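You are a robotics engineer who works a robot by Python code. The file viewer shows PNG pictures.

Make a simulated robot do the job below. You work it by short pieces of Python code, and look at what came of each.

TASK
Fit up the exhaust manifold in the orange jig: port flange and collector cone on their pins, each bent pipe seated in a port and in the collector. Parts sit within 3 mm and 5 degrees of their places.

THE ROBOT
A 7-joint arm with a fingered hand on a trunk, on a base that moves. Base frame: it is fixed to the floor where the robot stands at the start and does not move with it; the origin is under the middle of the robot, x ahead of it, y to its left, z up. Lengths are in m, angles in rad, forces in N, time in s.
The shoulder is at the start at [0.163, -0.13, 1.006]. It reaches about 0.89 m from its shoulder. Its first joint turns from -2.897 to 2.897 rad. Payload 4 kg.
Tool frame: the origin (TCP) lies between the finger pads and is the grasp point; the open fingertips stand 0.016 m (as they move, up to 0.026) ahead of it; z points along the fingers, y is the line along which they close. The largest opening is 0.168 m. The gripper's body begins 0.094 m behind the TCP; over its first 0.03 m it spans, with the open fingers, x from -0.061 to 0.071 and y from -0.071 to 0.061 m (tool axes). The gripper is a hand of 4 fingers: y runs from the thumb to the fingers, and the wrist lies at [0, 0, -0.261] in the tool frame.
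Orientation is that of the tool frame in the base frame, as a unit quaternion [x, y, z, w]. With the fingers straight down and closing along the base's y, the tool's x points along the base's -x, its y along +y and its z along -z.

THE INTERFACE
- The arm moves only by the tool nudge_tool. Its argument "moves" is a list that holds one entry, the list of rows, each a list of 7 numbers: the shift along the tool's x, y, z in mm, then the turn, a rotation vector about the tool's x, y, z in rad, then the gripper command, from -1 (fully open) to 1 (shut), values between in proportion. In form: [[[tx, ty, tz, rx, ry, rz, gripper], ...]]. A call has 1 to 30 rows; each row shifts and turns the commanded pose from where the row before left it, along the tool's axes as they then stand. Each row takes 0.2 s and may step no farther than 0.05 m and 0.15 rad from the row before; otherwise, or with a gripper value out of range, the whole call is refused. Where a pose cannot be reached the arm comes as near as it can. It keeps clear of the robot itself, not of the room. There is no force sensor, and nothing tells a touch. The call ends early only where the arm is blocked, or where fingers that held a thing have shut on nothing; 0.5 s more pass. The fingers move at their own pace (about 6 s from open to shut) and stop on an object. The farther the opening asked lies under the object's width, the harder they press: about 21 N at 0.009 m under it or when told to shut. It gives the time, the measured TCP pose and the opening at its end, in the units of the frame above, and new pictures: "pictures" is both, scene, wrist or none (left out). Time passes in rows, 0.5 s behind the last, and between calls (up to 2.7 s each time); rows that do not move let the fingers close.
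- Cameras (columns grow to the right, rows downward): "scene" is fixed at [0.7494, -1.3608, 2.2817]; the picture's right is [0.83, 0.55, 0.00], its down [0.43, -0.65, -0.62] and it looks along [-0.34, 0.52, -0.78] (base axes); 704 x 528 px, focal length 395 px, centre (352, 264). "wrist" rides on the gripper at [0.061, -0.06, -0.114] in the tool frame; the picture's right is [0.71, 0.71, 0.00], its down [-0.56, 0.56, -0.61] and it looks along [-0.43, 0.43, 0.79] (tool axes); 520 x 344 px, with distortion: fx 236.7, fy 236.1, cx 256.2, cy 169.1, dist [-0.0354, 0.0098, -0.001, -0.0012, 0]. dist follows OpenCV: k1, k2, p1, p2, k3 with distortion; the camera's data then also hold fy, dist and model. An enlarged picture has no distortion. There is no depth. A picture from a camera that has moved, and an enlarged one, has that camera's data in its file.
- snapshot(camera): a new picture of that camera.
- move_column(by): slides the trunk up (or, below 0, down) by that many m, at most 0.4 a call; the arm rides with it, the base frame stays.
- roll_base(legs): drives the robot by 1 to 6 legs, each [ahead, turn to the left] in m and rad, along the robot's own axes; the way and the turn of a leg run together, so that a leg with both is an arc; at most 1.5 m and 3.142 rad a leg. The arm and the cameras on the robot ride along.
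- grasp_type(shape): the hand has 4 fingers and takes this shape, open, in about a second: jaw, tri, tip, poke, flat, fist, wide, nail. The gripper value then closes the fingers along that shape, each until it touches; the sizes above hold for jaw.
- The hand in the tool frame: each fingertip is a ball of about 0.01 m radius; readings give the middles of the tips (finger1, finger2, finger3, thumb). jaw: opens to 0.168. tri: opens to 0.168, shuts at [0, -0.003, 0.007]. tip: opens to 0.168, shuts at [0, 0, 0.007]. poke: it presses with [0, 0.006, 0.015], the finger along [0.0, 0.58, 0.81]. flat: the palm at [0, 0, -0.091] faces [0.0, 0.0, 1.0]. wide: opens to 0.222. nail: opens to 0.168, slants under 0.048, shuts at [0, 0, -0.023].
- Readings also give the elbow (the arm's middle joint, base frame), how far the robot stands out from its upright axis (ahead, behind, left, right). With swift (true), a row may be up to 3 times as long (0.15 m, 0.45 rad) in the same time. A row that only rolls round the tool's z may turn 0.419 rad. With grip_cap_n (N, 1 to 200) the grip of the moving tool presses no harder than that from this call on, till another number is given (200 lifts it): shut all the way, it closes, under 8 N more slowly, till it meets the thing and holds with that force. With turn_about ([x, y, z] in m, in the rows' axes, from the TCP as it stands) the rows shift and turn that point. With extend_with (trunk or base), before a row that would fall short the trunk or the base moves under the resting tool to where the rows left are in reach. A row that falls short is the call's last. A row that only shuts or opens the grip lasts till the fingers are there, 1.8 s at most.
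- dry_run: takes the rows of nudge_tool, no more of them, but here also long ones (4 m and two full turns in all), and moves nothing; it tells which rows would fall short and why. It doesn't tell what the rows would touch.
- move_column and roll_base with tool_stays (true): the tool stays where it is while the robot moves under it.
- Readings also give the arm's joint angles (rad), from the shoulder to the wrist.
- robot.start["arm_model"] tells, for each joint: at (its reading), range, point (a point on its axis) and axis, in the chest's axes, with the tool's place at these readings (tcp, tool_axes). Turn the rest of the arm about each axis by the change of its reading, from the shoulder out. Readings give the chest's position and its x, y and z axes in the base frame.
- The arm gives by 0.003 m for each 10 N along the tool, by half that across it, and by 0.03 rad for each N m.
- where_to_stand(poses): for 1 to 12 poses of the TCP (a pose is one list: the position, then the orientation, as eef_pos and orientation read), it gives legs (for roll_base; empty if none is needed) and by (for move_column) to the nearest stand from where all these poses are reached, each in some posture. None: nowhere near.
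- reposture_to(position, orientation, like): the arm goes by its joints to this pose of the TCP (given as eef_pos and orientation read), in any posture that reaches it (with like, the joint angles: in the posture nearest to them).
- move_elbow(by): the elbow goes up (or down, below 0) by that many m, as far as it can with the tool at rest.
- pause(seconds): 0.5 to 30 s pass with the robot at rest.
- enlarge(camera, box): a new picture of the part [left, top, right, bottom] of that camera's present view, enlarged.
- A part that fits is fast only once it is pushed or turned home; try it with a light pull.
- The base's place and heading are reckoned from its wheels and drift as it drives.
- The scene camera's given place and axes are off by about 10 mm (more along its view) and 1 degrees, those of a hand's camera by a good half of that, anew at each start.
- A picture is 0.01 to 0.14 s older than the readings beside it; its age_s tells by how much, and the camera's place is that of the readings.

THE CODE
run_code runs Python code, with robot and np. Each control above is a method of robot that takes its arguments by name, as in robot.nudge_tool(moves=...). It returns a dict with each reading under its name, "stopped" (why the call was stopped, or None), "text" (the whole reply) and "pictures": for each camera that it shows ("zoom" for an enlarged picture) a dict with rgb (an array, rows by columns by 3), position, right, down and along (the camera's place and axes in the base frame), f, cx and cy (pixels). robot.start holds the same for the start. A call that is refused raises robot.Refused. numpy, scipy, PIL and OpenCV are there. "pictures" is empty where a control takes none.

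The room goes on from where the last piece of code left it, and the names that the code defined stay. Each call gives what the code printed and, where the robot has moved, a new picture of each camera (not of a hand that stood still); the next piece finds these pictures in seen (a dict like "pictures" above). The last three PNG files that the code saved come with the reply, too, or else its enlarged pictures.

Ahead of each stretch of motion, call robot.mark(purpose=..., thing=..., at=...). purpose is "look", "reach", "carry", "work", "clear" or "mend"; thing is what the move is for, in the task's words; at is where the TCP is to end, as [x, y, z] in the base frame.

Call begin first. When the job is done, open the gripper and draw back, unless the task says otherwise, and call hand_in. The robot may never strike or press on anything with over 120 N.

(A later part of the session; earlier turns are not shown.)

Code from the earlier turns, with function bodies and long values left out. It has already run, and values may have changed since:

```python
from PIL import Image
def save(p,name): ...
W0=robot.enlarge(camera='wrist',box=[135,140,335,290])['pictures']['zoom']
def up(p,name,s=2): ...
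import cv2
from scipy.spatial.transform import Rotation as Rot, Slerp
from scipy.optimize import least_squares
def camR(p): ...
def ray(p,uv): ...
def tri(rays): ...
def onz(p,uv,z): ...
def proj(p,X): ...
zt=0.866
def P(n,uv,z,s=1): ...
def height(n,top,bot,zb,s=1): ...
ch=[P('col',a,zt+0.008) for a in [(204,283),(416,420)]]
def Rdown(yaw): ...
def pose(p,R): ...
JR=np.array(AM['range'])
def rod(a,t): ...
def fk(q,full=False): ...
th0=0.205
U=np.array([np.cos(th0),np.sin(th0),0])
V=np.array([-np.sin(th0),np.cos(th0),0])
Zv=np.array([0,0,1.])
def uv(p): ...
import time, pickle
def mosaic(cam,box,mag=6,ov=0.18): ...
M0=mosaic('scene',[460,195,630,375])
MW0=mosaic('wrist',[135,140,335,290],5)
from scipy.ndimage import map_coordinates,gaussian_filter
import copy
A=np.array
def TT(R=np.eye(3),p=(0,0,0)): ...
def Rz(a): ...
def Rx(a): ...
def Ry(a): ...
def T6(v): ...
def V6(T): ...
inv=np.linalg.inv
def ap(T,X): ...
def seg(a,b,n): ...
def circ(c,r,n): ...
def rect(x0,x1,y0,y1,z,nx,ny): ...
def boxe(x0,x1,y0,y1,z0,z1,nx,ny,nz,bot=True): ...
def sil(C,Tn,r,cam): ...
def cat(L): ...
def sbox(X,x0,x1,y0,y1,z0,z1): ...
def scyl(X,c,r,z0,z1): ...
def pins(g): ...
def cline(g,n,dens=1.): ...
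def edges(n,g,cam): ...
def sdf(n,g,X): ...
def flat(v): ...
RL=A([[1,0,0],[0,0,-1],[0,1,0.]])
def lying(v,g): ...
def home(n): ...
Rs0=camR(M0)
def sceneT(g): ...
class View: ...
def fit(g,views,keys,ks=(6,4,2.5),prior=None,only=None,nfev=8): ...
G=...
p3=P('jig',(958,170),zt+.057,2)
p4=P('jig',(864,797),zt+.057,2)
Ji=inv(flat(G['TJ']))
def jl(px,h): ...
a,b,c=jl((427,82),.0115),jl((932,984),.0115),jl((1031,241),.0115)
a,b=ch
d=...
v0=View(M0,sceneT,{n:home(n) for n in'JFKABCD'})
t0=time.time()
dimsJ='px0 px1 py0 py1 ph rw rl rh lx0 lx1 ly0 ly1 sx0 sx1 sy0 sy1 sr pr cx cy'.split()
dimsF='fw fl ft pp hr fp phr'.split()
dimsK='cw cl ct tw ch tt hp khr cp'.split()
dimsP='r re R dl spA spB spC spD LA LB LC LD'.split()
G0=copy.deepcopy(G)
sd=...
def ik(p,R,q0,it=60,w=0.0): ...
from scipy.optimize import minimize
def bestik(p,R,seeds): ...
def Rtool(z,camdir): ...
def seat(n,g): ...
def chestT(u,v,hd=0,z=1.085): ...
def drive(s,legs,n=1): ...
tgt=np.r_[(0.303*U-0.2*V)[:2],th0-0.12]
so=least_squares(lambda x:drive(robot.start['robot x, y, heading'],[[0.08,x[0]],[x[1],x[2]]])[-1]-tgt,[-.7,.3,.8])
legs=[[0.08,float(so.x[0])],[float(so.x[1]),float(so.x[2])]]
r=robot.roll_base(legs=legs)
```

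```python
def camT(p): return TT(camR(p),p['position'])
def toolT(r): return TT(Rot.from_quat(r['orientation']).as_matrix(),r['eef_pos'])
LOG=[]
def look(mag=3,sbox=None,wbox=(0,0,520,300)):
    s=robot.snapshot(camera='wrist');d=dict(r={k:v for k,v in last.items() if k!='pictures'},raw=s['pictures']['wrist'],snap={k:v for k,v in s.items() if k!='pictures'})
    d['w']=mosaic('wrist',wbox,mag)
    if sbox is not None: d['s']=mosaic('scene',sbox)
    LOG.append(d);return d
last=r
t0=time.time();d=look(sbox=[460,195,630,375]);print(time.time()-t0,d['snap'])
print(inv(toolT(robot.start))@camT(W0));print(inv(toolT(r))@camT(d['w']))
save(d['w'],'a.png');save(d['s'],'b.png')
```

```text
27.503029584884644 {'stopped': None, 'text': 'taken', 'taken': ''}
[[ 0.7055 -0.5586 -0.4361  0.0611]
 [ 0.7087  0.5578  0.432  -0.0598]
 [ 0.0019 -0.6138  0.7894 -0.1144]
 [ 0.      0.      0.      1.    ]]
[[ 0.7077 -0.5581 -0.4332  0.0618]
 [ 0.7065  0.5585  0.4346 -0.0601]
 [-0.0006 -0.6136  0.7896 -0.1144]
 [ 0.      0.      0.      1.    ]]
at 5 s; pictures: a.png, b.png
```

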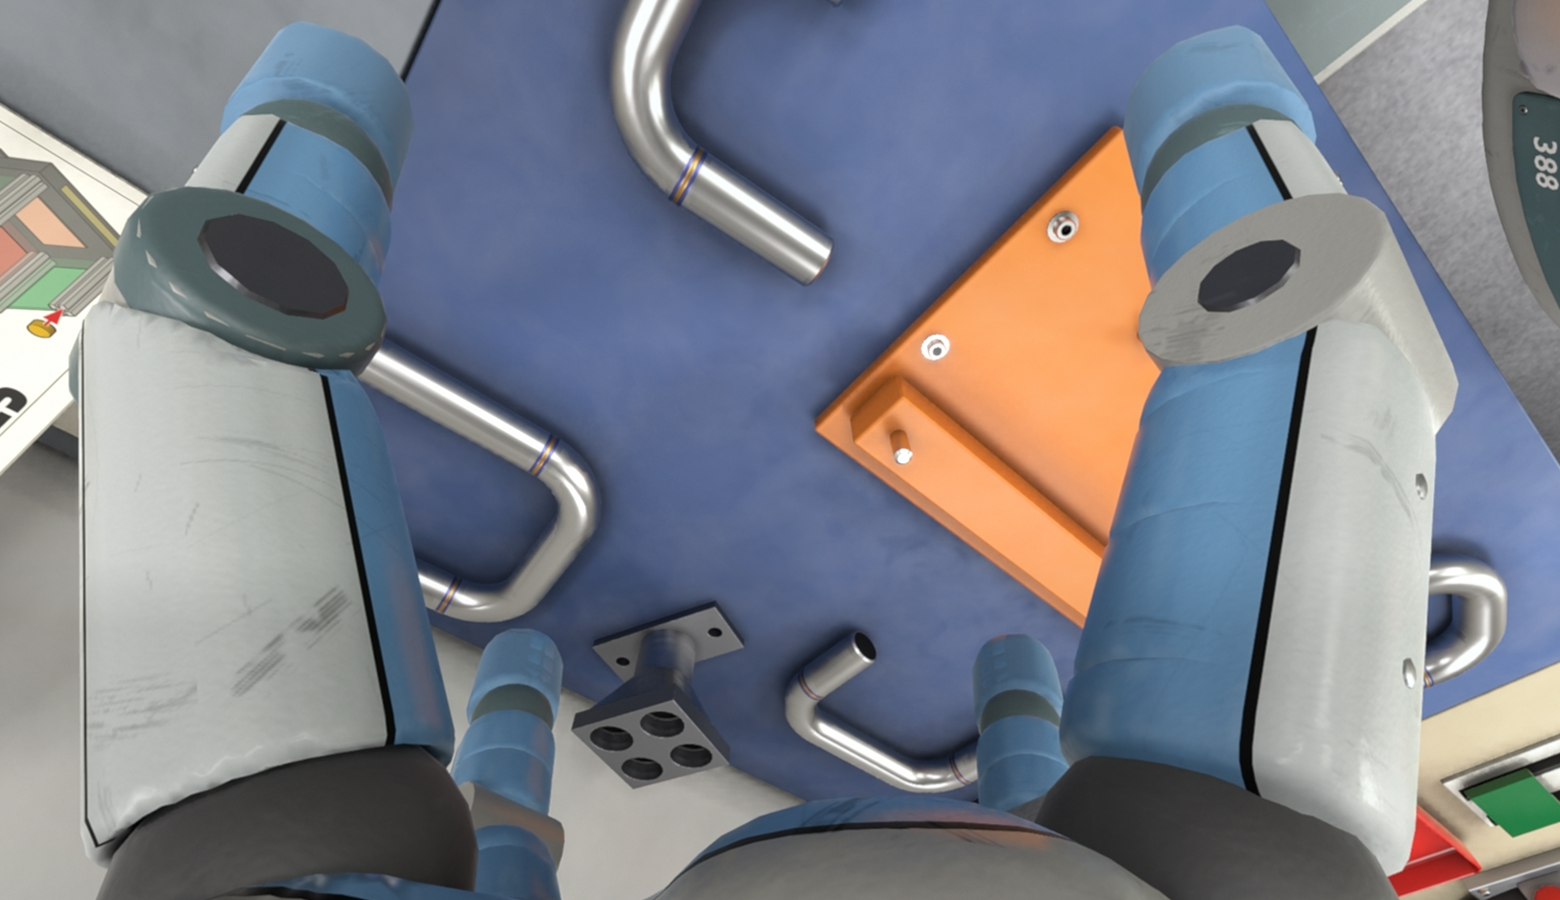

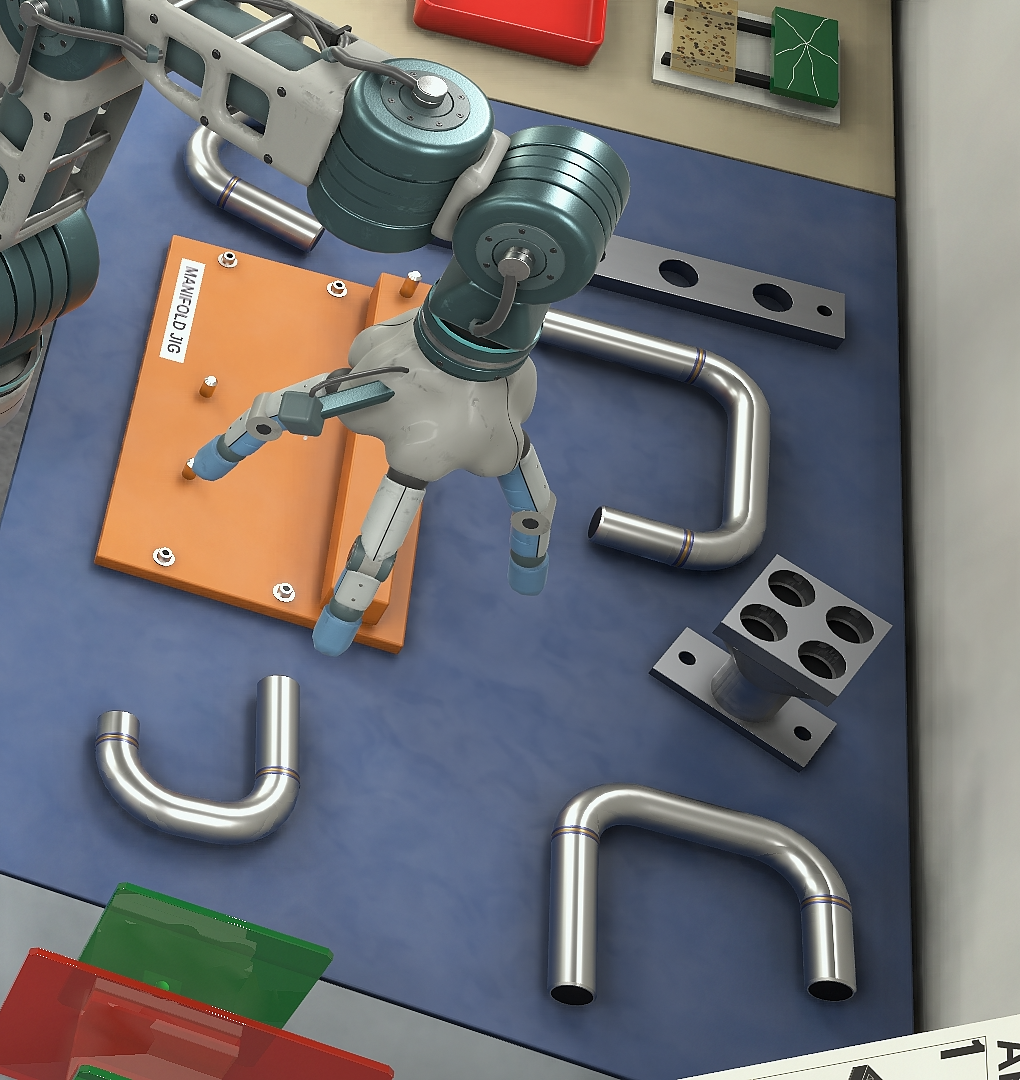

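```python
_edges0=edges;_sdf0=sdf
def edges(n,g,cam):
    if n in'JFK': return _edges0(n,g,cam)
    e1,e2=A([0,0,0.]),A([-g['sp'+n],0,g['dl']]);z=A([0,0,1.])
    L=sil(*cline(g,n),g['r'],cam)+[circ(e,g['re'],24) for e in(e1,e2)]+[circ(e+z*g['chf'],g['r'],24) for e in(e1,e2)]
    L+=[circ((x,0,g['L'+n]+g['wo']),g['r']+0.0003,24) for x in(0,e2[0])]
    return cat(L)
def sdf(n,g,X):
    d=_sdf0(n,g,X)
    if n in'JFK': return d
    sh=X[...,0]<-g['sp'+n]/2;h=X[...,2]-np.where(sh,g['dl'],0);rr=np.hypot(X[...,0]+sh*g['sp'+n],X[...,1])
    return np.where(h<g['chf'],np.maximum(d,0.7*(rr-g['re']-(g['r']-g['re'])*h/g['chf'])),d)
_vis0=View.vis;_match0=View.match
def vis(s,g,n):
    u,nr,ok=_vis0(s,g,n)
    if n in'ABCD':
        Tc,X,_=s.pts(g,n);cam=inv(Tc)[:3,3];t=np.arange(48)*2*np.pi/24;rad=np.c_[np.cos(t),np.sin(t),0*t]
        d=cam-X[-96:-48];d/=np.linalg.norm(d,axis=1)[:,None];a=(rad*d).sum(1);b=a*g['chf']-d[:,2]*(g['r']-g['re'])
        ok[-96:-48]&=(a*b<0)
        d=cam-X[-48:];d/=np.linalg.norm(d,axis=1)[:,None];ok[-48:]&=(rad*d).sum(1)>0.3
    return u,nr,ok
def match(s,g,k=4,thr=4):
    _match0(s,g,k,thr)
    for n in s.objs:
        if n not in'ABCD': continue
        u,nr,ok=s.vis(g,n);N=len(u);i,t,nn,w=s.m[n];kp=i<N-48;j=np.arange(N-48,N)[ok[-48:]];o=np.arange(-k-4,k+4.01,0.5)
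        Pn=u[j][:,None]+o[None,:,None]*nr[j][:,None]-0.5;pf=map_coordinates(s.im[...,0]-s.im[...,2],[Pn[...,1],Pn[...,0]],order=1,mode='nearest').reshape(len(j),len(o))
        mx=pf.max(1,initial=-99);good=(mx>12)&(pf[:,0]<mx-12)&(pf[:,-1]<mx-12);wt=np.maximum(pf-0.6*mx[:,None],0)+1e-9;off=(wt*o).sum(1)/wt.sum(1)
        s.m[n]=(np.r_[i[kp],j[good]],np.vstack([t[kp],(u[j]+off[:,None]*nr[j])[good]]),np.vstack([nn[kp],nr[j][good]]),np.r_[w[kp],np.ones(good.sum())])
View.vis=vis;View.match=match
G.update(r=.014,re=.0122,chf=.002,wo=0.,R=.042,LA=.0775,LC=.0775)
Xn=inv(toolT(LOG[0]['r']))@camT(LOG[0]['w']);Xn=Xn@T6(0.5*V6(inv(Xn)@inv(toolT(robot.start))@camT(W0)));print(Xn)
def finger_pts(tips,rb=0.044,zb=-0.094,l1=0.066,l2=0.050):
    out=[]
    for tp,e in zip(A(tips),A([[1,0,0],[0,1,0],[-1,0,0],[0,-1,0.]])):
        B=e*rb+[0,0,zb];d=tp-B;D=np.linalg.norm(d);d/=D;a=min((l1*l1-l2*l2+D*D)/2/D,l1);n=e-(e@d)*d;n/=np.linalg.norm(n);K=B+a*d+n*np.sqrt(l1*l1-a*a)
        out+=[(B+(K-B)*t,0.0125) for t in np.linspace(0,1,16)]+[(K+(tp-K)*t,0.0108) for t in np.linspace(0,1,14)]+[(K,0.0145),(B,0.016)]
    return out
_sp=Rot.random(150,random_state=0).apply([0,0,1])
def handmask(p,tips,grow=0.001):
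    m=np.zeros(p['rgb'].shape[:2],np.uint8);Ti=inv(Xn)
    for c,r in finger_pts(tips):
        q=ap(Ti,c+(r+grow)*_sp);q=q[q[:,2]>0.004];u=np.c_[q[:,0]/q[:,2]*p['f']+p['cx'],q[:,1]/q[:,2]*p['f']+p['cy']]
        cv2.fillConvexPoly(m,cv2.convexHull(u.astype(np.int32)),1)
    pal=(A([(0,850),(450,865),(640,890),(720,822),(830,790),(950,792),(1040,820),(1400,860),(1500,1100),(0,1100)])/3-[256.2,169.1])/236.7*p['f']+[p['cx'],p['cy']]
    cv2.fillPoly(m,[pal.astype(np.int32)],1);return m>0
WV={}
def addw(i,objs,Tguess,occ=None):
    d=LOG[i];G[f'w{i}']=np.zeros(6)
    WV[i]=View(d['w'],lambda g,T=Tguess.copy(),k=f'w{i}':T@T6(g[k]),objs,handmask(d['w'],d['r']['fingertips']),occ=occ);return WV[i]
allh={n:home(n) for n in'JFKABCD'}
v=addw(0,dict(allh),camT(LOG[0]['w']))
im=v.p['rgb'].copy();im[v.mask]=im[v.mask]//2;bak=v.p['rgb'];v.p['rgb']=im;v.draw(G,'a.png');v.p['rgb']=bak
```

```text
[[ 0.7066 -0.5584 -0.4346  0.0614]
 [ 0.7076  0.5582  0.4333 -0.0599]
 [ 0.0007 -0.6137  0.7895 -0.1144]
 [ 0.      0.      0.      1.    ]]
at 5 s; pictures: a.png
```

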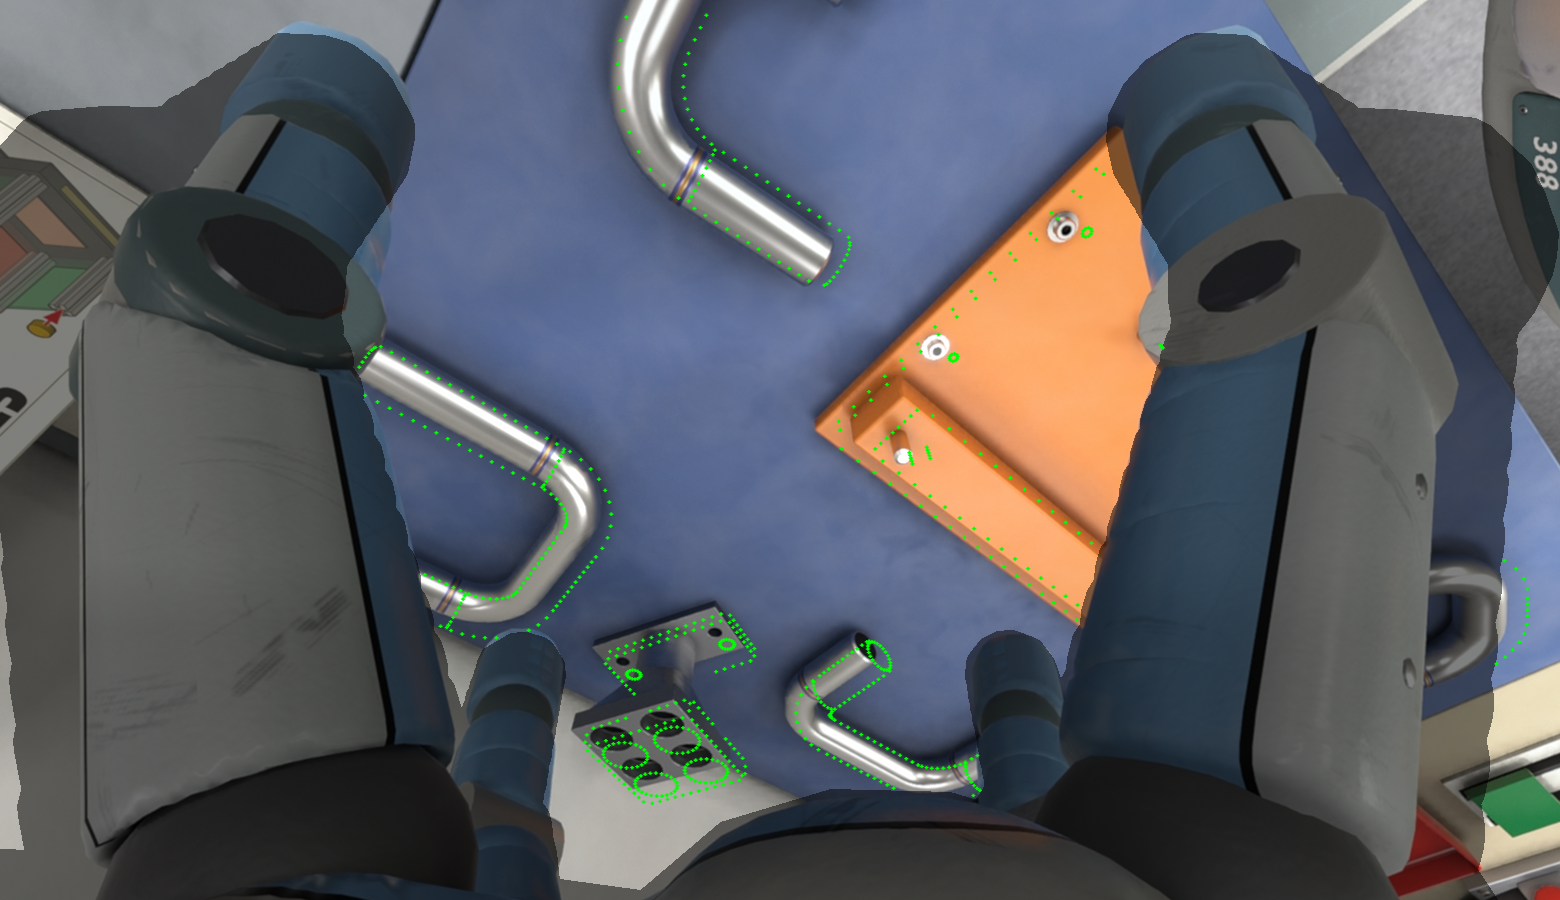

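```python
p=LOG[0]['w']
for px,ax,val in(((1250,275),1,-0.012),((273,264),0,0.012)):
    d=Xn[:3,:3]@A([(px[0]-p['cx'])/p['f'],(px[1]-p['cy'])/p['f'],1]);print('knuckle',Xn[:3,3]+d*(val-Xn[ax,3])/d[ax])
def pnp(v,key,X,px):
    so=least_squares(lambda x:np.r_[(v.pr(inv(v.camT({**G,key:x})),A(X))-A(px)).ravel(),x*50],np.zeros(6));G[key]=so.x;print('pnp',so.x,np.abs(so.fun).max())
TJ=flat(G['TJ']);TK=flat(G['TK'])
pnp(v,'w0',[*ap(TJ,[(G['sx0'],G['sy0'],G['sh']),(G['sx1'],G['sy0'],G['sh'])]),*ap(TK,[(0,-G['cp'],G['ct']),(0,G['cp'],G['ct'])]),ap(home('B')(G),[-G['spB'],0,G['dl']]),ap(home('D')(G),[0,0.012,G['LD']]),ap(home('C')(G),[0,0.012,G['LC']])],[(1066,229),(937,351),(715,632),(623,661),(864,646),(545,456),(687,176)])
G['ws']=np.zeros(6);vs=View(MW0,lambda g:camT(MW0)@T6(g['ws']),{n:home(n) for n in'JAB'},handmask(MW0,robot.start['fingertips']))
pnp(vs,'ws',ap(TJ,[(G[a],G[b],G['sh']) for a in('sx0','sx1') for b in('sy0','sy1')]),[(204,180),(809,450),(132,303),(707,536)])
fit(G,[v,vs],['w0','ws'],ks=(8,5,3))
def pri(keys,s=0.002):
    ref={k:copy.deepcopy(G[k]) for k in keys};return lambda h:np.concatenate([np.ravel(h[k]-ref[k])/s for k in keys])
dims=dimsJ+dimsF+dimsK+dimsP+['sh','chf','wo']
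t0=time.time();sd=fit(G,[v0,v,vs],['T'+n for n in'JFKABCD']+dims+['stilt','w0','ws'],ks=(5,3,2.5,2),prior=pri(dims));print(time.time()-t0)
def show(keys): print({k:np.round(A(G[k])*1000,2).tolist() for k in keys})
show(G);print(v0.stat(G),v.stat(G),vs.stat(G));print(v.camT(G)@inv(camT(LOG[0]['w'])),vs.camT(G)@inv(camT(MW0)),sep='\n')
print((v.camT(G)@inv(Xn))[:3,3],LOG[0]['r']['eef_pos'],(vs.camT(G)@inv(Xn))[:3,3],robot.start['eef_pos'])
v.draw(G,'a.png',(350,0,1200,830),1.5);v0.draw(G,'b.png',(80,70,920,1020),1.5)
for n in 'ABCD': print(n,seat(n,G)[1],G['sp'+n])
```

```text
knuckle [ 0.0763 -0.012  -0.0494]
knuckle [ 0.012  -0.0768 -0.0473]
pnp [ 0.0175  0.0146 -0.0119  0.0141 -0.0194 -0.03  ] 3.5239901778257945
pnp [ 0.0118  0.0057 -0.0071 -0.0033 -0.009  -0.0112] 1.0438371326023343
17.74259901046753
{'stilt': [1.14, -2.66], 'spos': [749.4, -1360.8, 2281.7], 'fp': 143.42, 'rh': 37.71, 'ph': 10.32, 'pin1': 21.0, 'pin2': 15.0, 'pr': 4.98, 'cx': -125.19, 'cy': -30.16, 'cp': 42.1, 'rw': 19.44, 'rl': 160.11, 'sh': 17.55, 'sr': 2.22, 'fw': 25.08, 'fl': 158.38, 'ft': 13.39, 'pp': 70.19, 'hr': 14.84, 'phr': 5.43, 'cw': 25.12, 'cl': 55.08, 'ct': 7.22, 'tw': 40.1, 'ch': 97.61, 'tt': 13.34, 'hp': 20.05, 'khr': 14.73, 'r': 13.89, 're': 11.93, 'R': 42.41, 'dl': 56.26, 'spA': 110.21, 'spB': 185.56, 'spC': 111.38, 'spD': 155.75, 'LA': 78.19, 'LC': 77.16, 'LB': 115.01, 'LD': 114.82, 'TJ': [793.6, -32.6, 212.01], 'px0': -175.19, 'py1': 169.68, 'px1': 39.77, 'py0': -170.66, 'lx0': -164.03, 'ly1': 145.83, 'lx1': -145.64, 'ly0': 35.17, 'sx0': -130.27, 'sy1': 155.11, 'sx1': -44.9, 'sy0': -155.62, 'TF': [903.86, 268.45, -1357.66], 'TK': [1079.6, -96.58, -1797.8], 'TA': [686.01, 153.03, -1692.8], 'TB': [859.18, 160.91, 1767.72], 'TC': [805.47, -273.91, 345.35], 'TD': [1041.38, -393.04, -2884.89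], 'chf': 4.61, 'wo': 0.37, 'w0': [10.61, 8.76, -6.76, 1.44, -4.71, -13.39], 'ws': [13.86, 9.79, -5.76, 0.97, -10.21, -8.62]}
{'J': (291, 0.2), 'F': (224, 0.06), 'K': (260, 0.15), 'A': (123, 0.34), 'B': (178, 0.21), 'C': (110, 0.52), 'D': (183, 0.24)} {'J': (124, 0.11), 'K': (251, 0.31), 'A': (7, 0.27), 'B': (119, 0.25), 'C': (64, 0.53), 'D': (109, 0.17)} {'J': (248, 0.25), 'A': (42, 0.24), 'B': (75, 0.27)}
[[ 0.9999 -0.0076 -0.0085  0.0009]
 [ 0.0077  0.9999  0.0085 -0.0076]
 [ 0.0084 -0.0086  0.9999  0.0011]
 [ 0.      0.      0.      1.    ]]
[[ 1.     -0.0005 -0.0087  0.0039]
 [ 0.0006  0.9999  0.0101 -0.    ]
 [ 0.0087 -0.0101  0.9999  0.0042]
 [ 0.      0.      0.      1.    ]]
[ 0.8001 -0.32    1.1351] [0.8068, -0.3282, 1.1245] [ 0.4288 -0.249   1.134 ] [0.4341, -0.2606, 1.1235]
A 0.11444761814281826 0.11020592859041378
B 0.18549461801317924 0.18555642434737823
C 0.10622211299976898 0.11137794751560269
D 0.15532867006911785 0.15574677940337092
at 5 s; pictures: a.png, b.png
```

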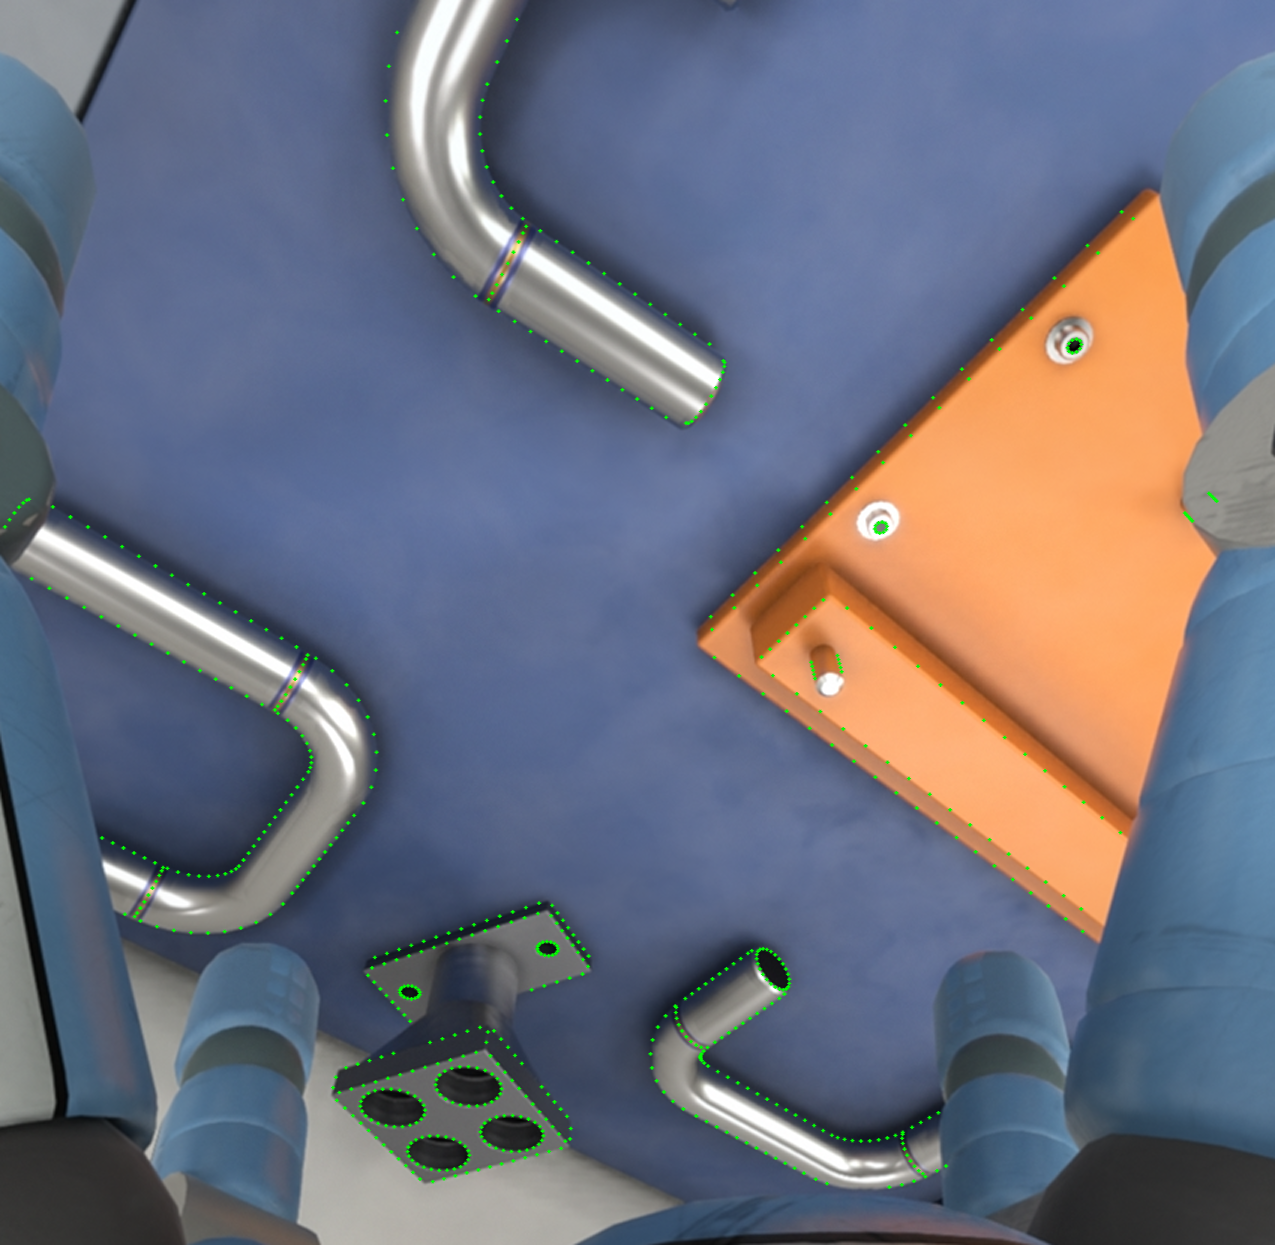

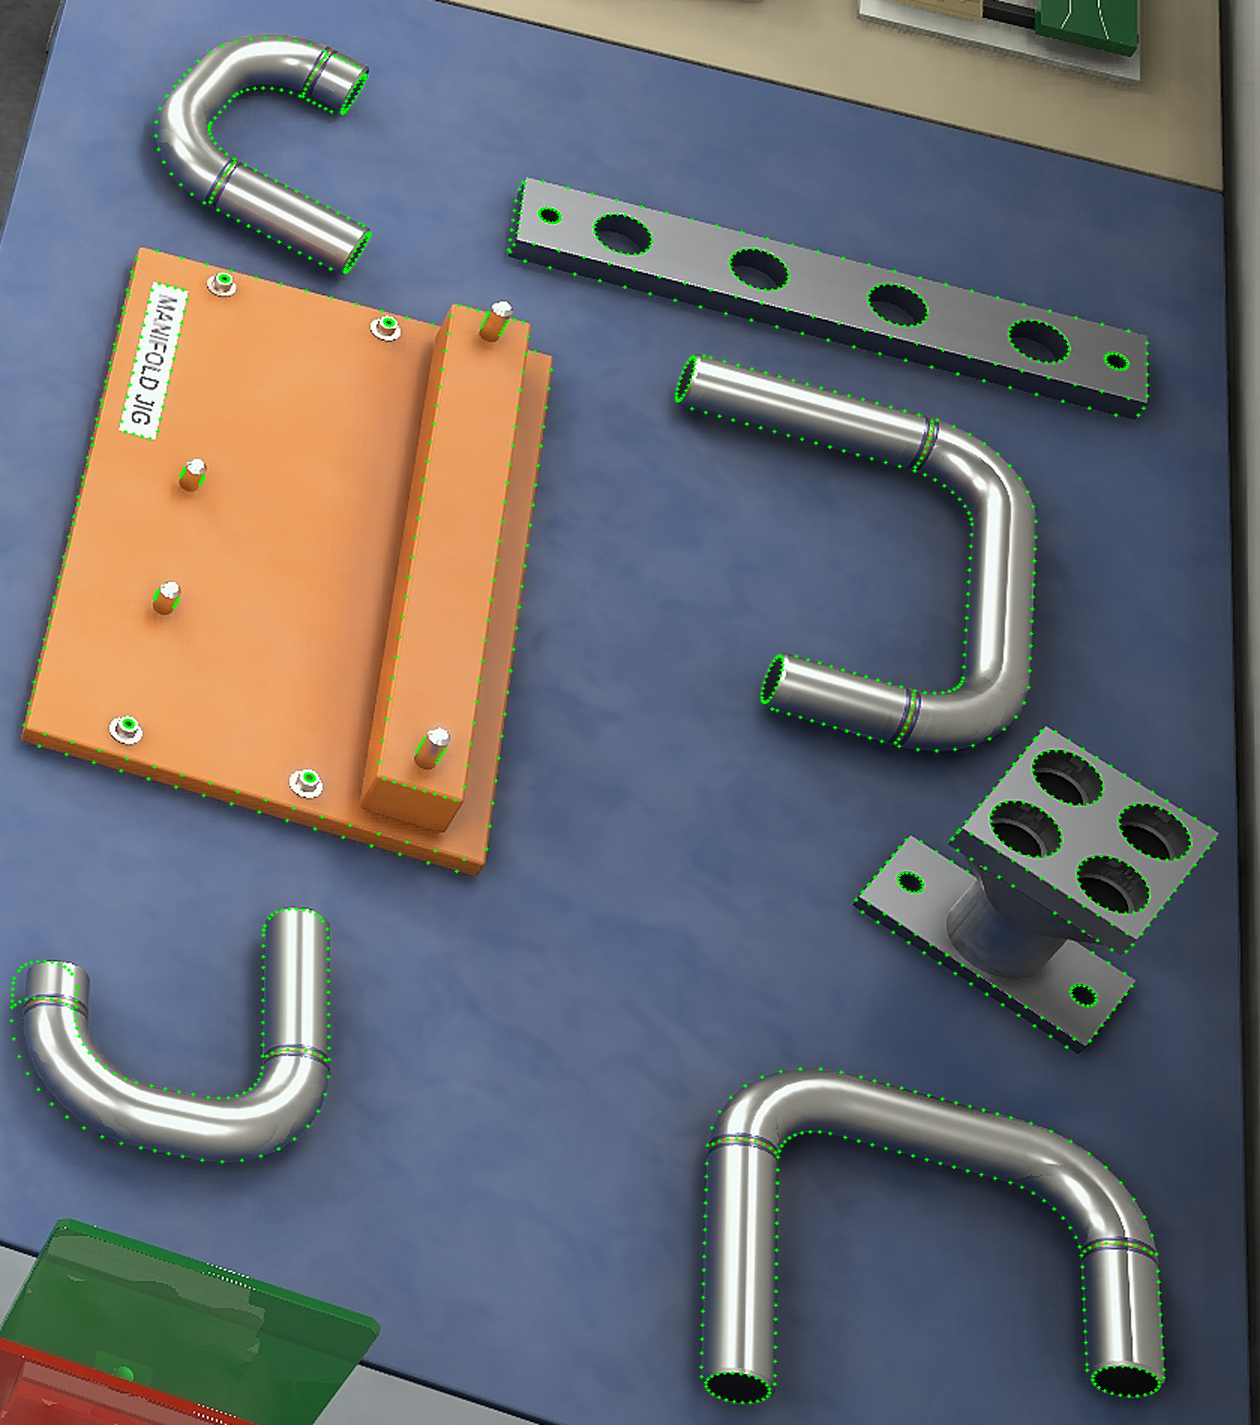

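```python
finger_pts.__defaults__=(0.043,-0.094,0.0575,0.058)
G.update(fp=.143,fl=.158,fw=.025,pp=.07,cp=.042,hp=.02,cw=.025,cl=.055,tw=.04,cx=-.125,cy=-.03,r=.014,R=.042,chf=.003,LA=.0772,wo=0.)
for n in'ABCD': G['sp'+n]=float(seat(n,G)[1])
G['TA']=A([.686,.1505,-1.672]);G['TC']=A([.8055,-.2739,.330])
c0=A([.85,-.05,zt]);G['spos']=c0+(G['spos']-c0)/1.0025
v.mask=handmask(v.p,robot.start['fingertips']);vs.mask=handmask(vs.p,robot.start['fingertips'])
free='px0 px1 py0 py1 ph rw rl rh lx0 lx1 ly0 ly1 sx0 sx1 sy0 sy1 sr sh pr ft hr phr ct ch tt khr re dl LA LB LC LD'.split()
sp0=G['spos'].copy();pf=pri(free)
sd=fit(G,[v0,v,vs],['T'+n for n in'JFKABCD']+free+['stilt','spos','w0','ws'],ks=(3,2.5,2),prior=lambda h:np.r_[pf(h),(h['spos']-sp0)[:2]/1e-5])
show(G);print(v0.stat(G),v.stat(G),vs.stat(G))
from scipy.interpolate import PchipInterpolator
def gw(w): return float(np.clip(1-2*w/0.168,-1,1))
def lerpT(a,b,t): return TT(a[:3,:3]@Rot.from_rotvec(t*Rot.from_matrix(a[:3,:3].T@b[:3,:3]).as_rotvec()).as_matrix(),a[:3,3]+t*(b[:3,3]-a[:3,3]))
def dist(a,b,vl,va):
    return max(np.linalg.norm(a[:3,3]-b[:3,3])/vl,Rot.from_matrix(a[:3,:3].T@b[:3,:3]).magnitude()/va)
def path(Ts,vl=0.03,va=0.10,blend=0.03,nmin=1):
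    D=[Ts[0]]
    for i in range(1,len(Ts)):
        if i<len(Ts)-1:
            f0=min(.45,blend/max(dist(Ts[i-1],Ts[i],1,va/vl),1e-6));f1=min(.45,blend/max(dist(Ts[i],Ts[i+1],1,va/vl),1e-6))
            a=lerpT(Ts[i],Ts[i-1],f0);b=lerpT(Ts[i],Ts[i+1],f1);s=D[-1]
            D+=[lerpT(s,a,t) for t in np.linspace(0,1,20)[1:]]+[lerpT(lerpT(a,Ts[i],t),lerpT(Ts[i],b,t),t) for t in np.linspace(0,1,12)[1:]]
        else: s=D[-1];D+=[lerpT(s,Ts[i],t) for t in np.linspace(0,1,20)[1:]]
    s=np.r_[0,np.cumsum([dist(a,b,vl,va)+1e-9 for a,b in zip(D,D[1:])])];n=max(nmin,int(np.ceil(s[-1]+min(2,s[-1]))))
    w=np.minimum(np.minimum(np.arange(n)+1,n-np.arange(n))/3,1);out=[]
    for x in np.cumsum(w)/w.sum()*s[-1]:
        j=min(np.searchsorted(s,x),len(s)-1);out.append(lerpT(D[j-1],D[j],(x-s[j-1])/(s[j]-s[j-1])))
    return out
def rows(T0,Ts,gs):
    out=[]
    for T,g in zip(Ts,np.broadcast_to(gs,len(Ts))):
        x=V6(inv(T0)@T);out.append([*map(float,x[:3]*1000),*map(float,x[3:]),float(g)]);T0=T
    return out
CMD=toolT(last);GR=-1.
def go(Ts,g=None,dry=False,vl=0.03,va=0.10,blend=0.03,nmin=1,**kw):
    global CMD,GR,last
    g=GR if g is None else g;Pp=path([CMD]+list(Ts),vl,va,blend,nmin);R=rows(CMD,Pp,g(len(Pp)) if callable(g) else g)
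    if dry:
        k=int(np.ceil(len(Pp)/30));print(len(R),robot.dry_run(moves=[rows(CMD,Pp[::-1][::k][::-1],R[-1][6])])['text']);return Pp
    for i in range(0,len(R),30):
        last=robot.nudge_tool(moves=[R[i:i+30]],**kw)
        if last['stopped']: print('STOPPED',last['text']);CMD=toolT(last);GR=R[i][6];return False
    CMD=Pp[-1];GR=R[-1][6];rep();return True
def rep():
    T=toolT(last);print('t',last['t'],'pos',last['eef_pos'],'err mm',(T[:3,3]-CMD[:3,3])*1000,'mrad',Rot.from_matrix(T[:3,:3]@CMD[:3,:3].T).as_rotvec()*1000,'w',last['width'],'\n q',last['joint angles'],'chest',last['chest position'],'\n tips',last['fingertips'])
Bw=TT(np.eye(3),[-0.008,0.008,0.010])   # world <- base, first guess
TgF=TT(Rtool([0,0,-1],[1,0,0]),[0,0,0.017])
Tf=inv(Bw)@home('F')(G)@TgF;print(Tf,Tf[:3,:3]@A([1,-1,0]))
def upT(T,dz,dxy=(0,0)): return TT(T[:3,:3],T[:3,3]+[dxy[0],dxy[1],dz])
Tf1=upT(Tf,0.06);Tmid=lerpT(CMD,Tf1,0.52)
_=go([Tf1,Tf],g=gw(.104),dry=True)
```

```text
{'stilt': [0.92, -2.79], 'spos': [749.65, -1357.53, 2278.81], 'fp': 143.0, 'rh': 37.65, 'ph': 10.25, 'pin1': 21.0, 'pin2': 15.0, 'pr': 4.95, 'cx': -125.0, 'cy': -30.0, 'cp': 42.0, 'rw': 19.41, 'rl': 159.68, 'sh': 17.52, 'sr': 2.21, 'fw': 25.0, 'fl': 158.0, 'ft': 13.4, 'pp': 70.0, 'hr': 14.81, 'phr': 5.42, 'cw': 25.0, 'cl': 55.0, 'ct': 7.33, 'tw': 40.0, 'ch': 97.54, 'tt': 13.33, 'hp': 20.0, 'khr': 14.69, 'r': 14.0, 're': 11.9, 'R': 42.0, 'dl': 56.1, 'spA': 114.24, 'spB': 185.07, 'spC': 106.07, 'spD': 155.08, 'LA': 77.89, 'LC': 77.72, 'LB': 114.98, 'LD': 114.83, 'TJ': [793.96, -32.65, 212.28], 'px0': -174.84, 'py1': 169.33, 'px1': 39.68, 'py0': -170.17, 'lx0': -163.72, 'ly1': 145.54, 'lx1': -145.37, 'ly0': 35.2, 'sx0': -130.03, 'sy1': 154.77, 'sx1': -44.82, 'sy0': -155.16, 'TF': [903.95, 267.68, -1357.61], 'TK':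 [1079.29, -96.49, -1797.79], 'TA': [686.3, 147.98, -1681.7], 'TB': [859.37, 160.31, 1767.96], 'TC': [806.44, -272.99, 337.52], 'TD': [1041.28, -392.21, -2885.13], 'chf': 3.0, 'wo': 0.0, 'w0': [10.61, 9.2, -5.76, 1.79, -4.5, -13.53], 'ws': [13.82, 10.26, -4.18, 0.9, -11.07, -9.16]}
{'J': (291, 0.2), 'F': (224, 0.07), 'K': (259, 0.15), 'A': (114, 0.58), 'B': (176, 0.2), 'C': (115, 0.23), 'D': (183, 0.18)} {'J': (121, 0.13), 'K': (252, 0.3), 'A': (10, 0.25), 'B': (116, 0.15), 'C': (53, 0.32), 'D': (108, 0.24)} {'J': (242, 0.26), 'A': (20, 0.96), 'B': (75, 0.24)}
[[-0.5415 -0.8407  0.      0.9119]
 [-0.8407  0.5415  0.      0.2597]
 [ 0.      0.     -1.      0.873 ]
 [ 0.      0.      0.      1.    ]] [ 0.2992 -1.3822  0.    ]
25 every row is in reach
fingertips at the last pose, as now bent (base frame): [[0.861, 0.182, 0.867], [0.833, 0.311, 0.867], [0.961, 0.339, 0.867], [0.989, 0.21, 0.867]]
at 5 s; pictures: scene, wrist
```

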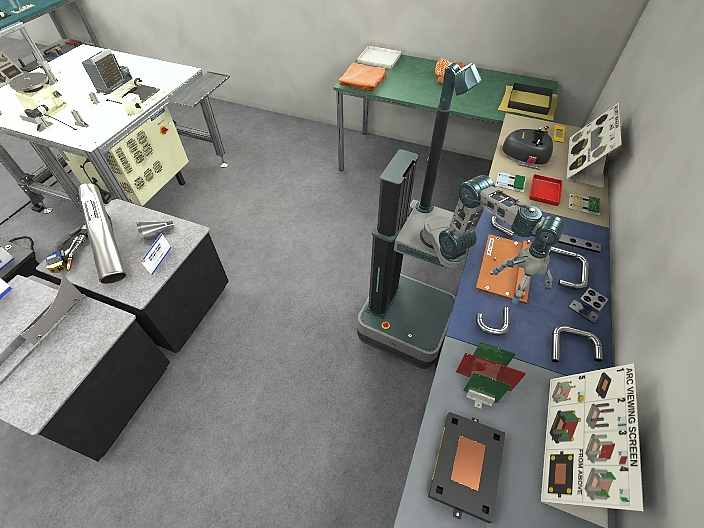

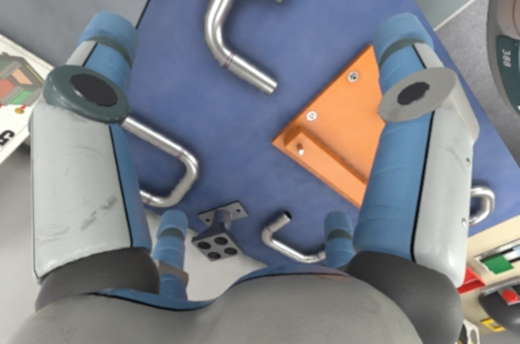

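```python
robot.mark(purpose='reach',thing='port flange',at=[float(x) for x in Tf[:3,3]])
SB=[460,180,630,375]
if go([Tmid],g=gw(.104),vl=0.045):
    d=look(sbox=SB);save(d['w'],'a.png')
    if go([Tf1],vl=0.04):
        d=look(sbox=SB);save(d['w'],'b.png');save(d['s'],'c.png')
```

```text
t 7.6 pos [0.86, -0.0207, 1.0229] err mm [-1.4777  1.8013 -2.02  ] mrad [-3.3282  4.2169  0.8301] w 0.1047 
 q [0.445, -0.791, 0.056, 1.857, 0.009, 1.234, -1.695] chest [0.3458, -0.1185, 1.0841] 
 tips [[0.0608, -0.0003, 0.0066], [-0.0005, 0.0612, 0.0079], [-0.0611, 0.0001, 0.0072], [0.0004, -0.0617, 0.0067]]
t 10.1 pos [0.9115, 0.2612, 0.9338] err mm [-0.4494  1.5179  0.8   ] mrad [-6.3829  3.3515  4.7319] w 0.1047 
 q [-0.073, -0.597, 0.737, 1.173, 0.002, 1.237, -1.791] chest [0.3461, -0.1183, 1.0841] 
 tips [[0.0608, -0.0003, 0.0066], [-0.0005, 0.0612, 0.0079], [-0.0611, 0.0001, 0.0072], [0.0004, -0.0617, 0.0067]]
at 10 s; pictures: scene, wrist, a.png, b.png, c.png
```

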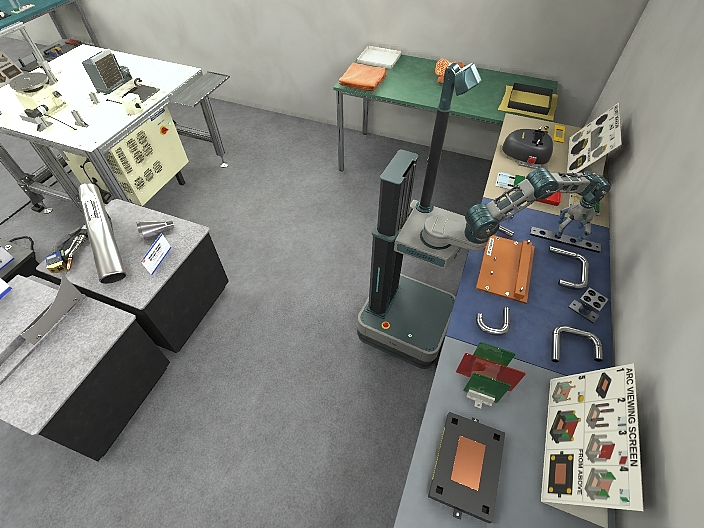

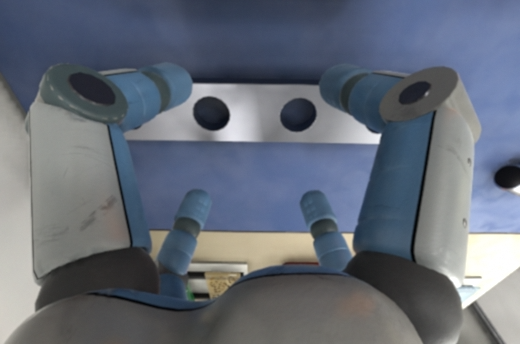

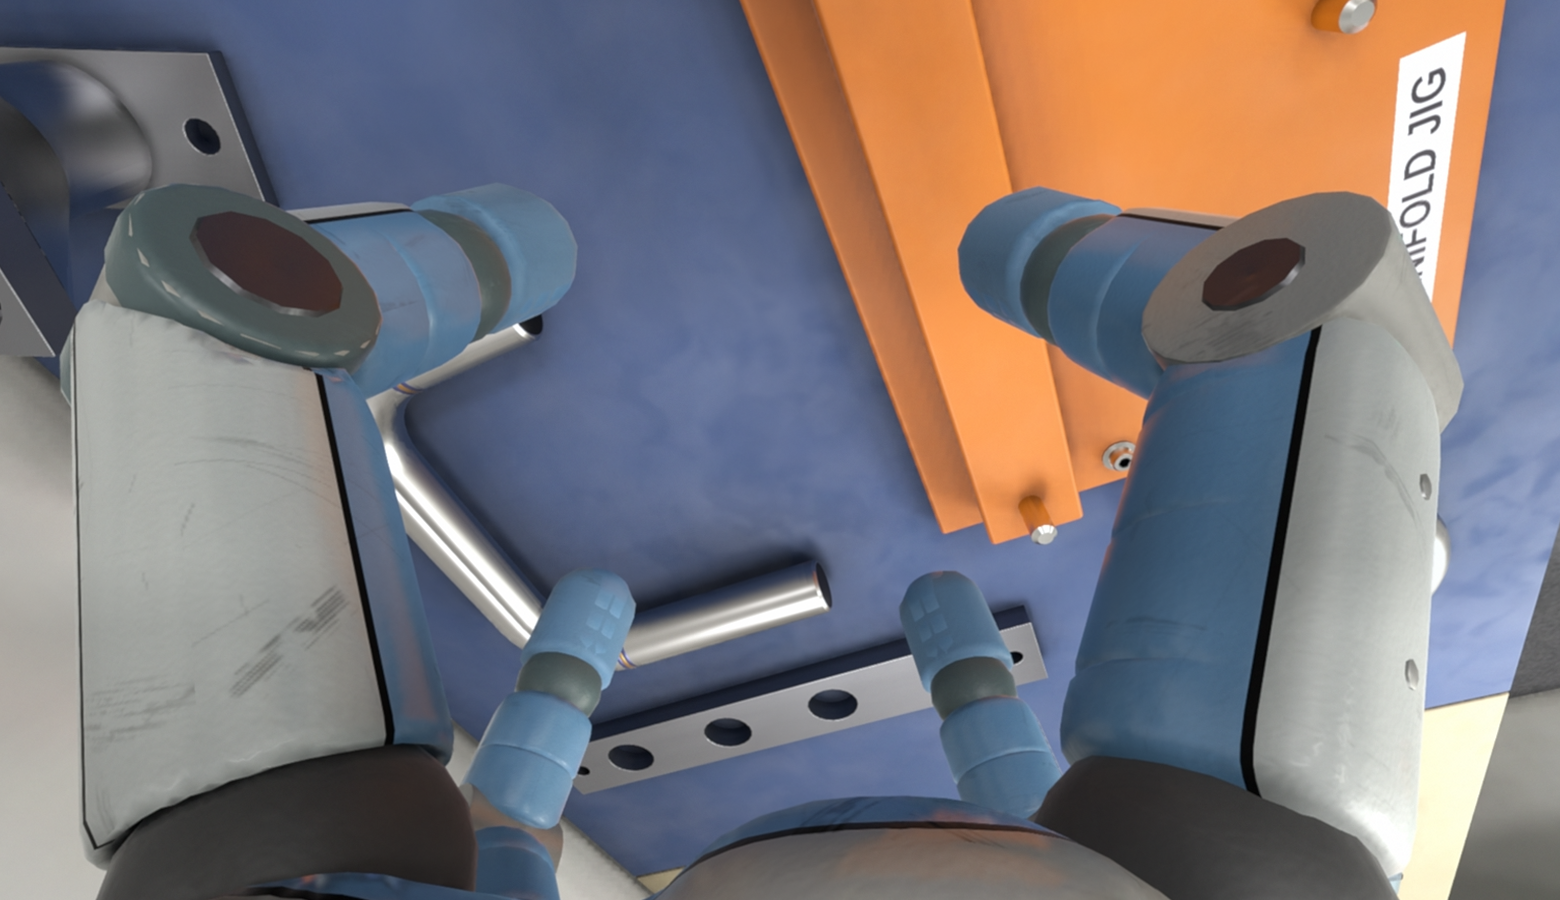

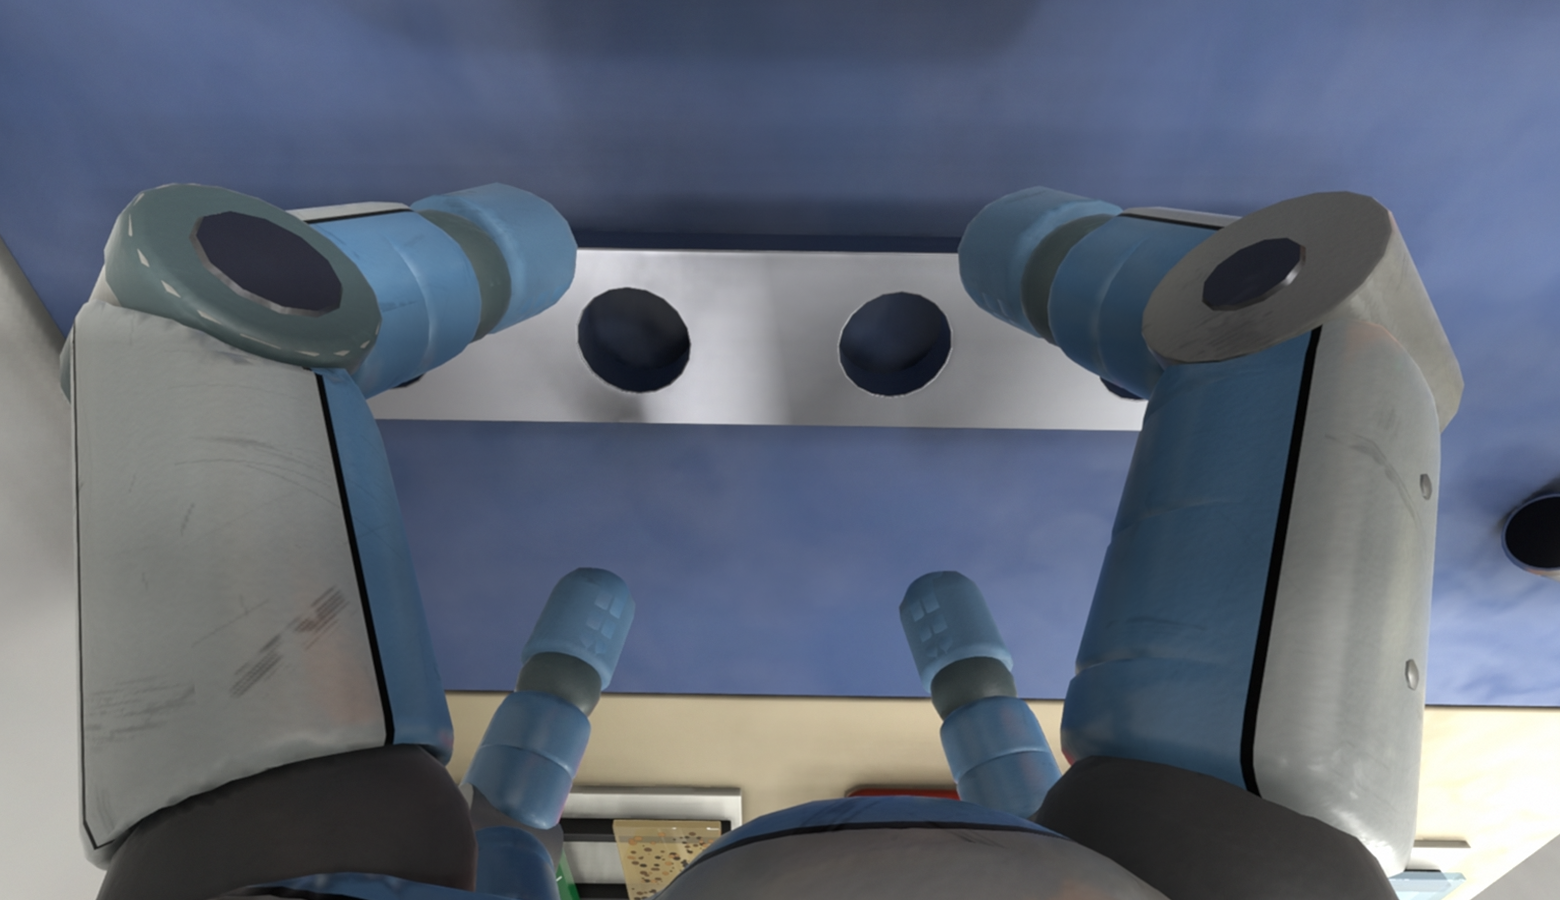

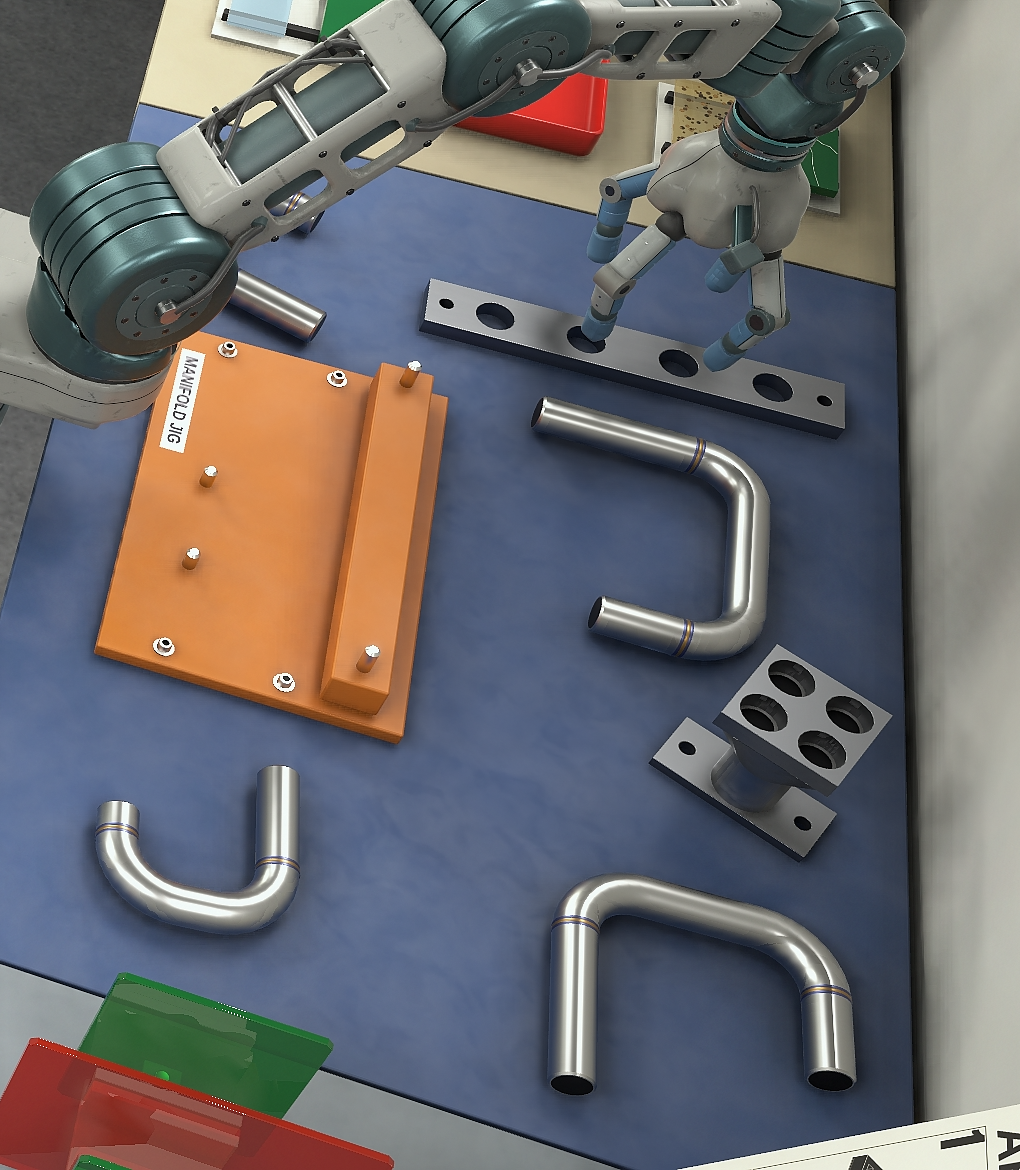

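```python
finger_pts.__defaults__=(0.043,-0.094,0.0575,0.058)
dX=np.eye(4)
def guess(i): return Bw@camT(LOG[i]['w'])@dX
Bw=WV[0].camT(G)@inv(camT(LOG[0]['w']))
v1=addw(1,{n:home(n) for n in'JFKB'},guess(1));fit(G,[v1],['w1'],ks=(20,12,8,5,3,2));print(v1.stat(G),G['w1'])
Bw=WV[1].camT(G)@inv(camT(LOG[1]['w']))
v2=addw(2,{n:home(n) for n in'FA'},guess(2));sd=fit(G,[v2],['w2'],ks=(20,12,8,5,3,2),only='F');print(v2.stat(G),G['w2'],sd)
for i in range(3):
    Tt=WV[i].camT(G)@inv(Xn);Tr=camT(LOG[i]['w'])@inv(Xn);T2=toolT(LOG[i]['r'])
    print(i,(Tt-Tr)[:3,3]*1000,Rot.from_matrix(Tt[:3,:3]@Tr[:3,:3].T).as_rotvec()*1000,'cam-vs-reading',(Tr-T2)[:3,3]*1000,Rot.from_matrix(Tr[:3,:3]@T2[:3,:3].T).as_rotvec()*1000)
def drawm(v,name,**k):
    im=v.p['rgb'].copy();im[v.mask]=im[v.mask]//4*3;bak=v.p['rgb'];v.p['rgb']=im;v.draw(G,name,**k);v.p['rgb']=bak
drawm(v1,'a.png');drawm(v2,'b.png')
```

```text
{'J': (66, 0.52), 'F': (150, 0.3), 'K': (40, 0.26), 'B': (104, 0.35)} [ 0.0017  0.0014 -0.0015 -0.004  -0.0061 -0.0012]
{'F': (80, 0.29), 'A': (4, 1.03)} [-0.0009 -0.0004 -0.0014 -0.0078  0.0088 -0.0024] {'w2': array([0.6525, 0.7096, 0.1654, 3.5538, 3.1515, 0.7284])}
0 [-5.5826  8.951  10.0522] [-8.7965 -8.1686  7.9066] cam-vs-reading [-0.5464 -0.0165 -0.0156] [0.6708 1.0673 1.5554]
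1 [-7.8899  9.2765 10.1202] [ -5.9655 -14.4167   5.1821] cam-vs-reading [-0.0621  0.8183 -2.0207] [0.5512 1.722  1.8919]
2 [-8.3684  8.6739 10.6917] [ 0.437  -7.3174 12.5177] cam-vs-reading [-0.2591  1.3467 -2.4986] [3.2105 1.5212 0.0488]
at 10 s; pictures: a.png, b.png
```

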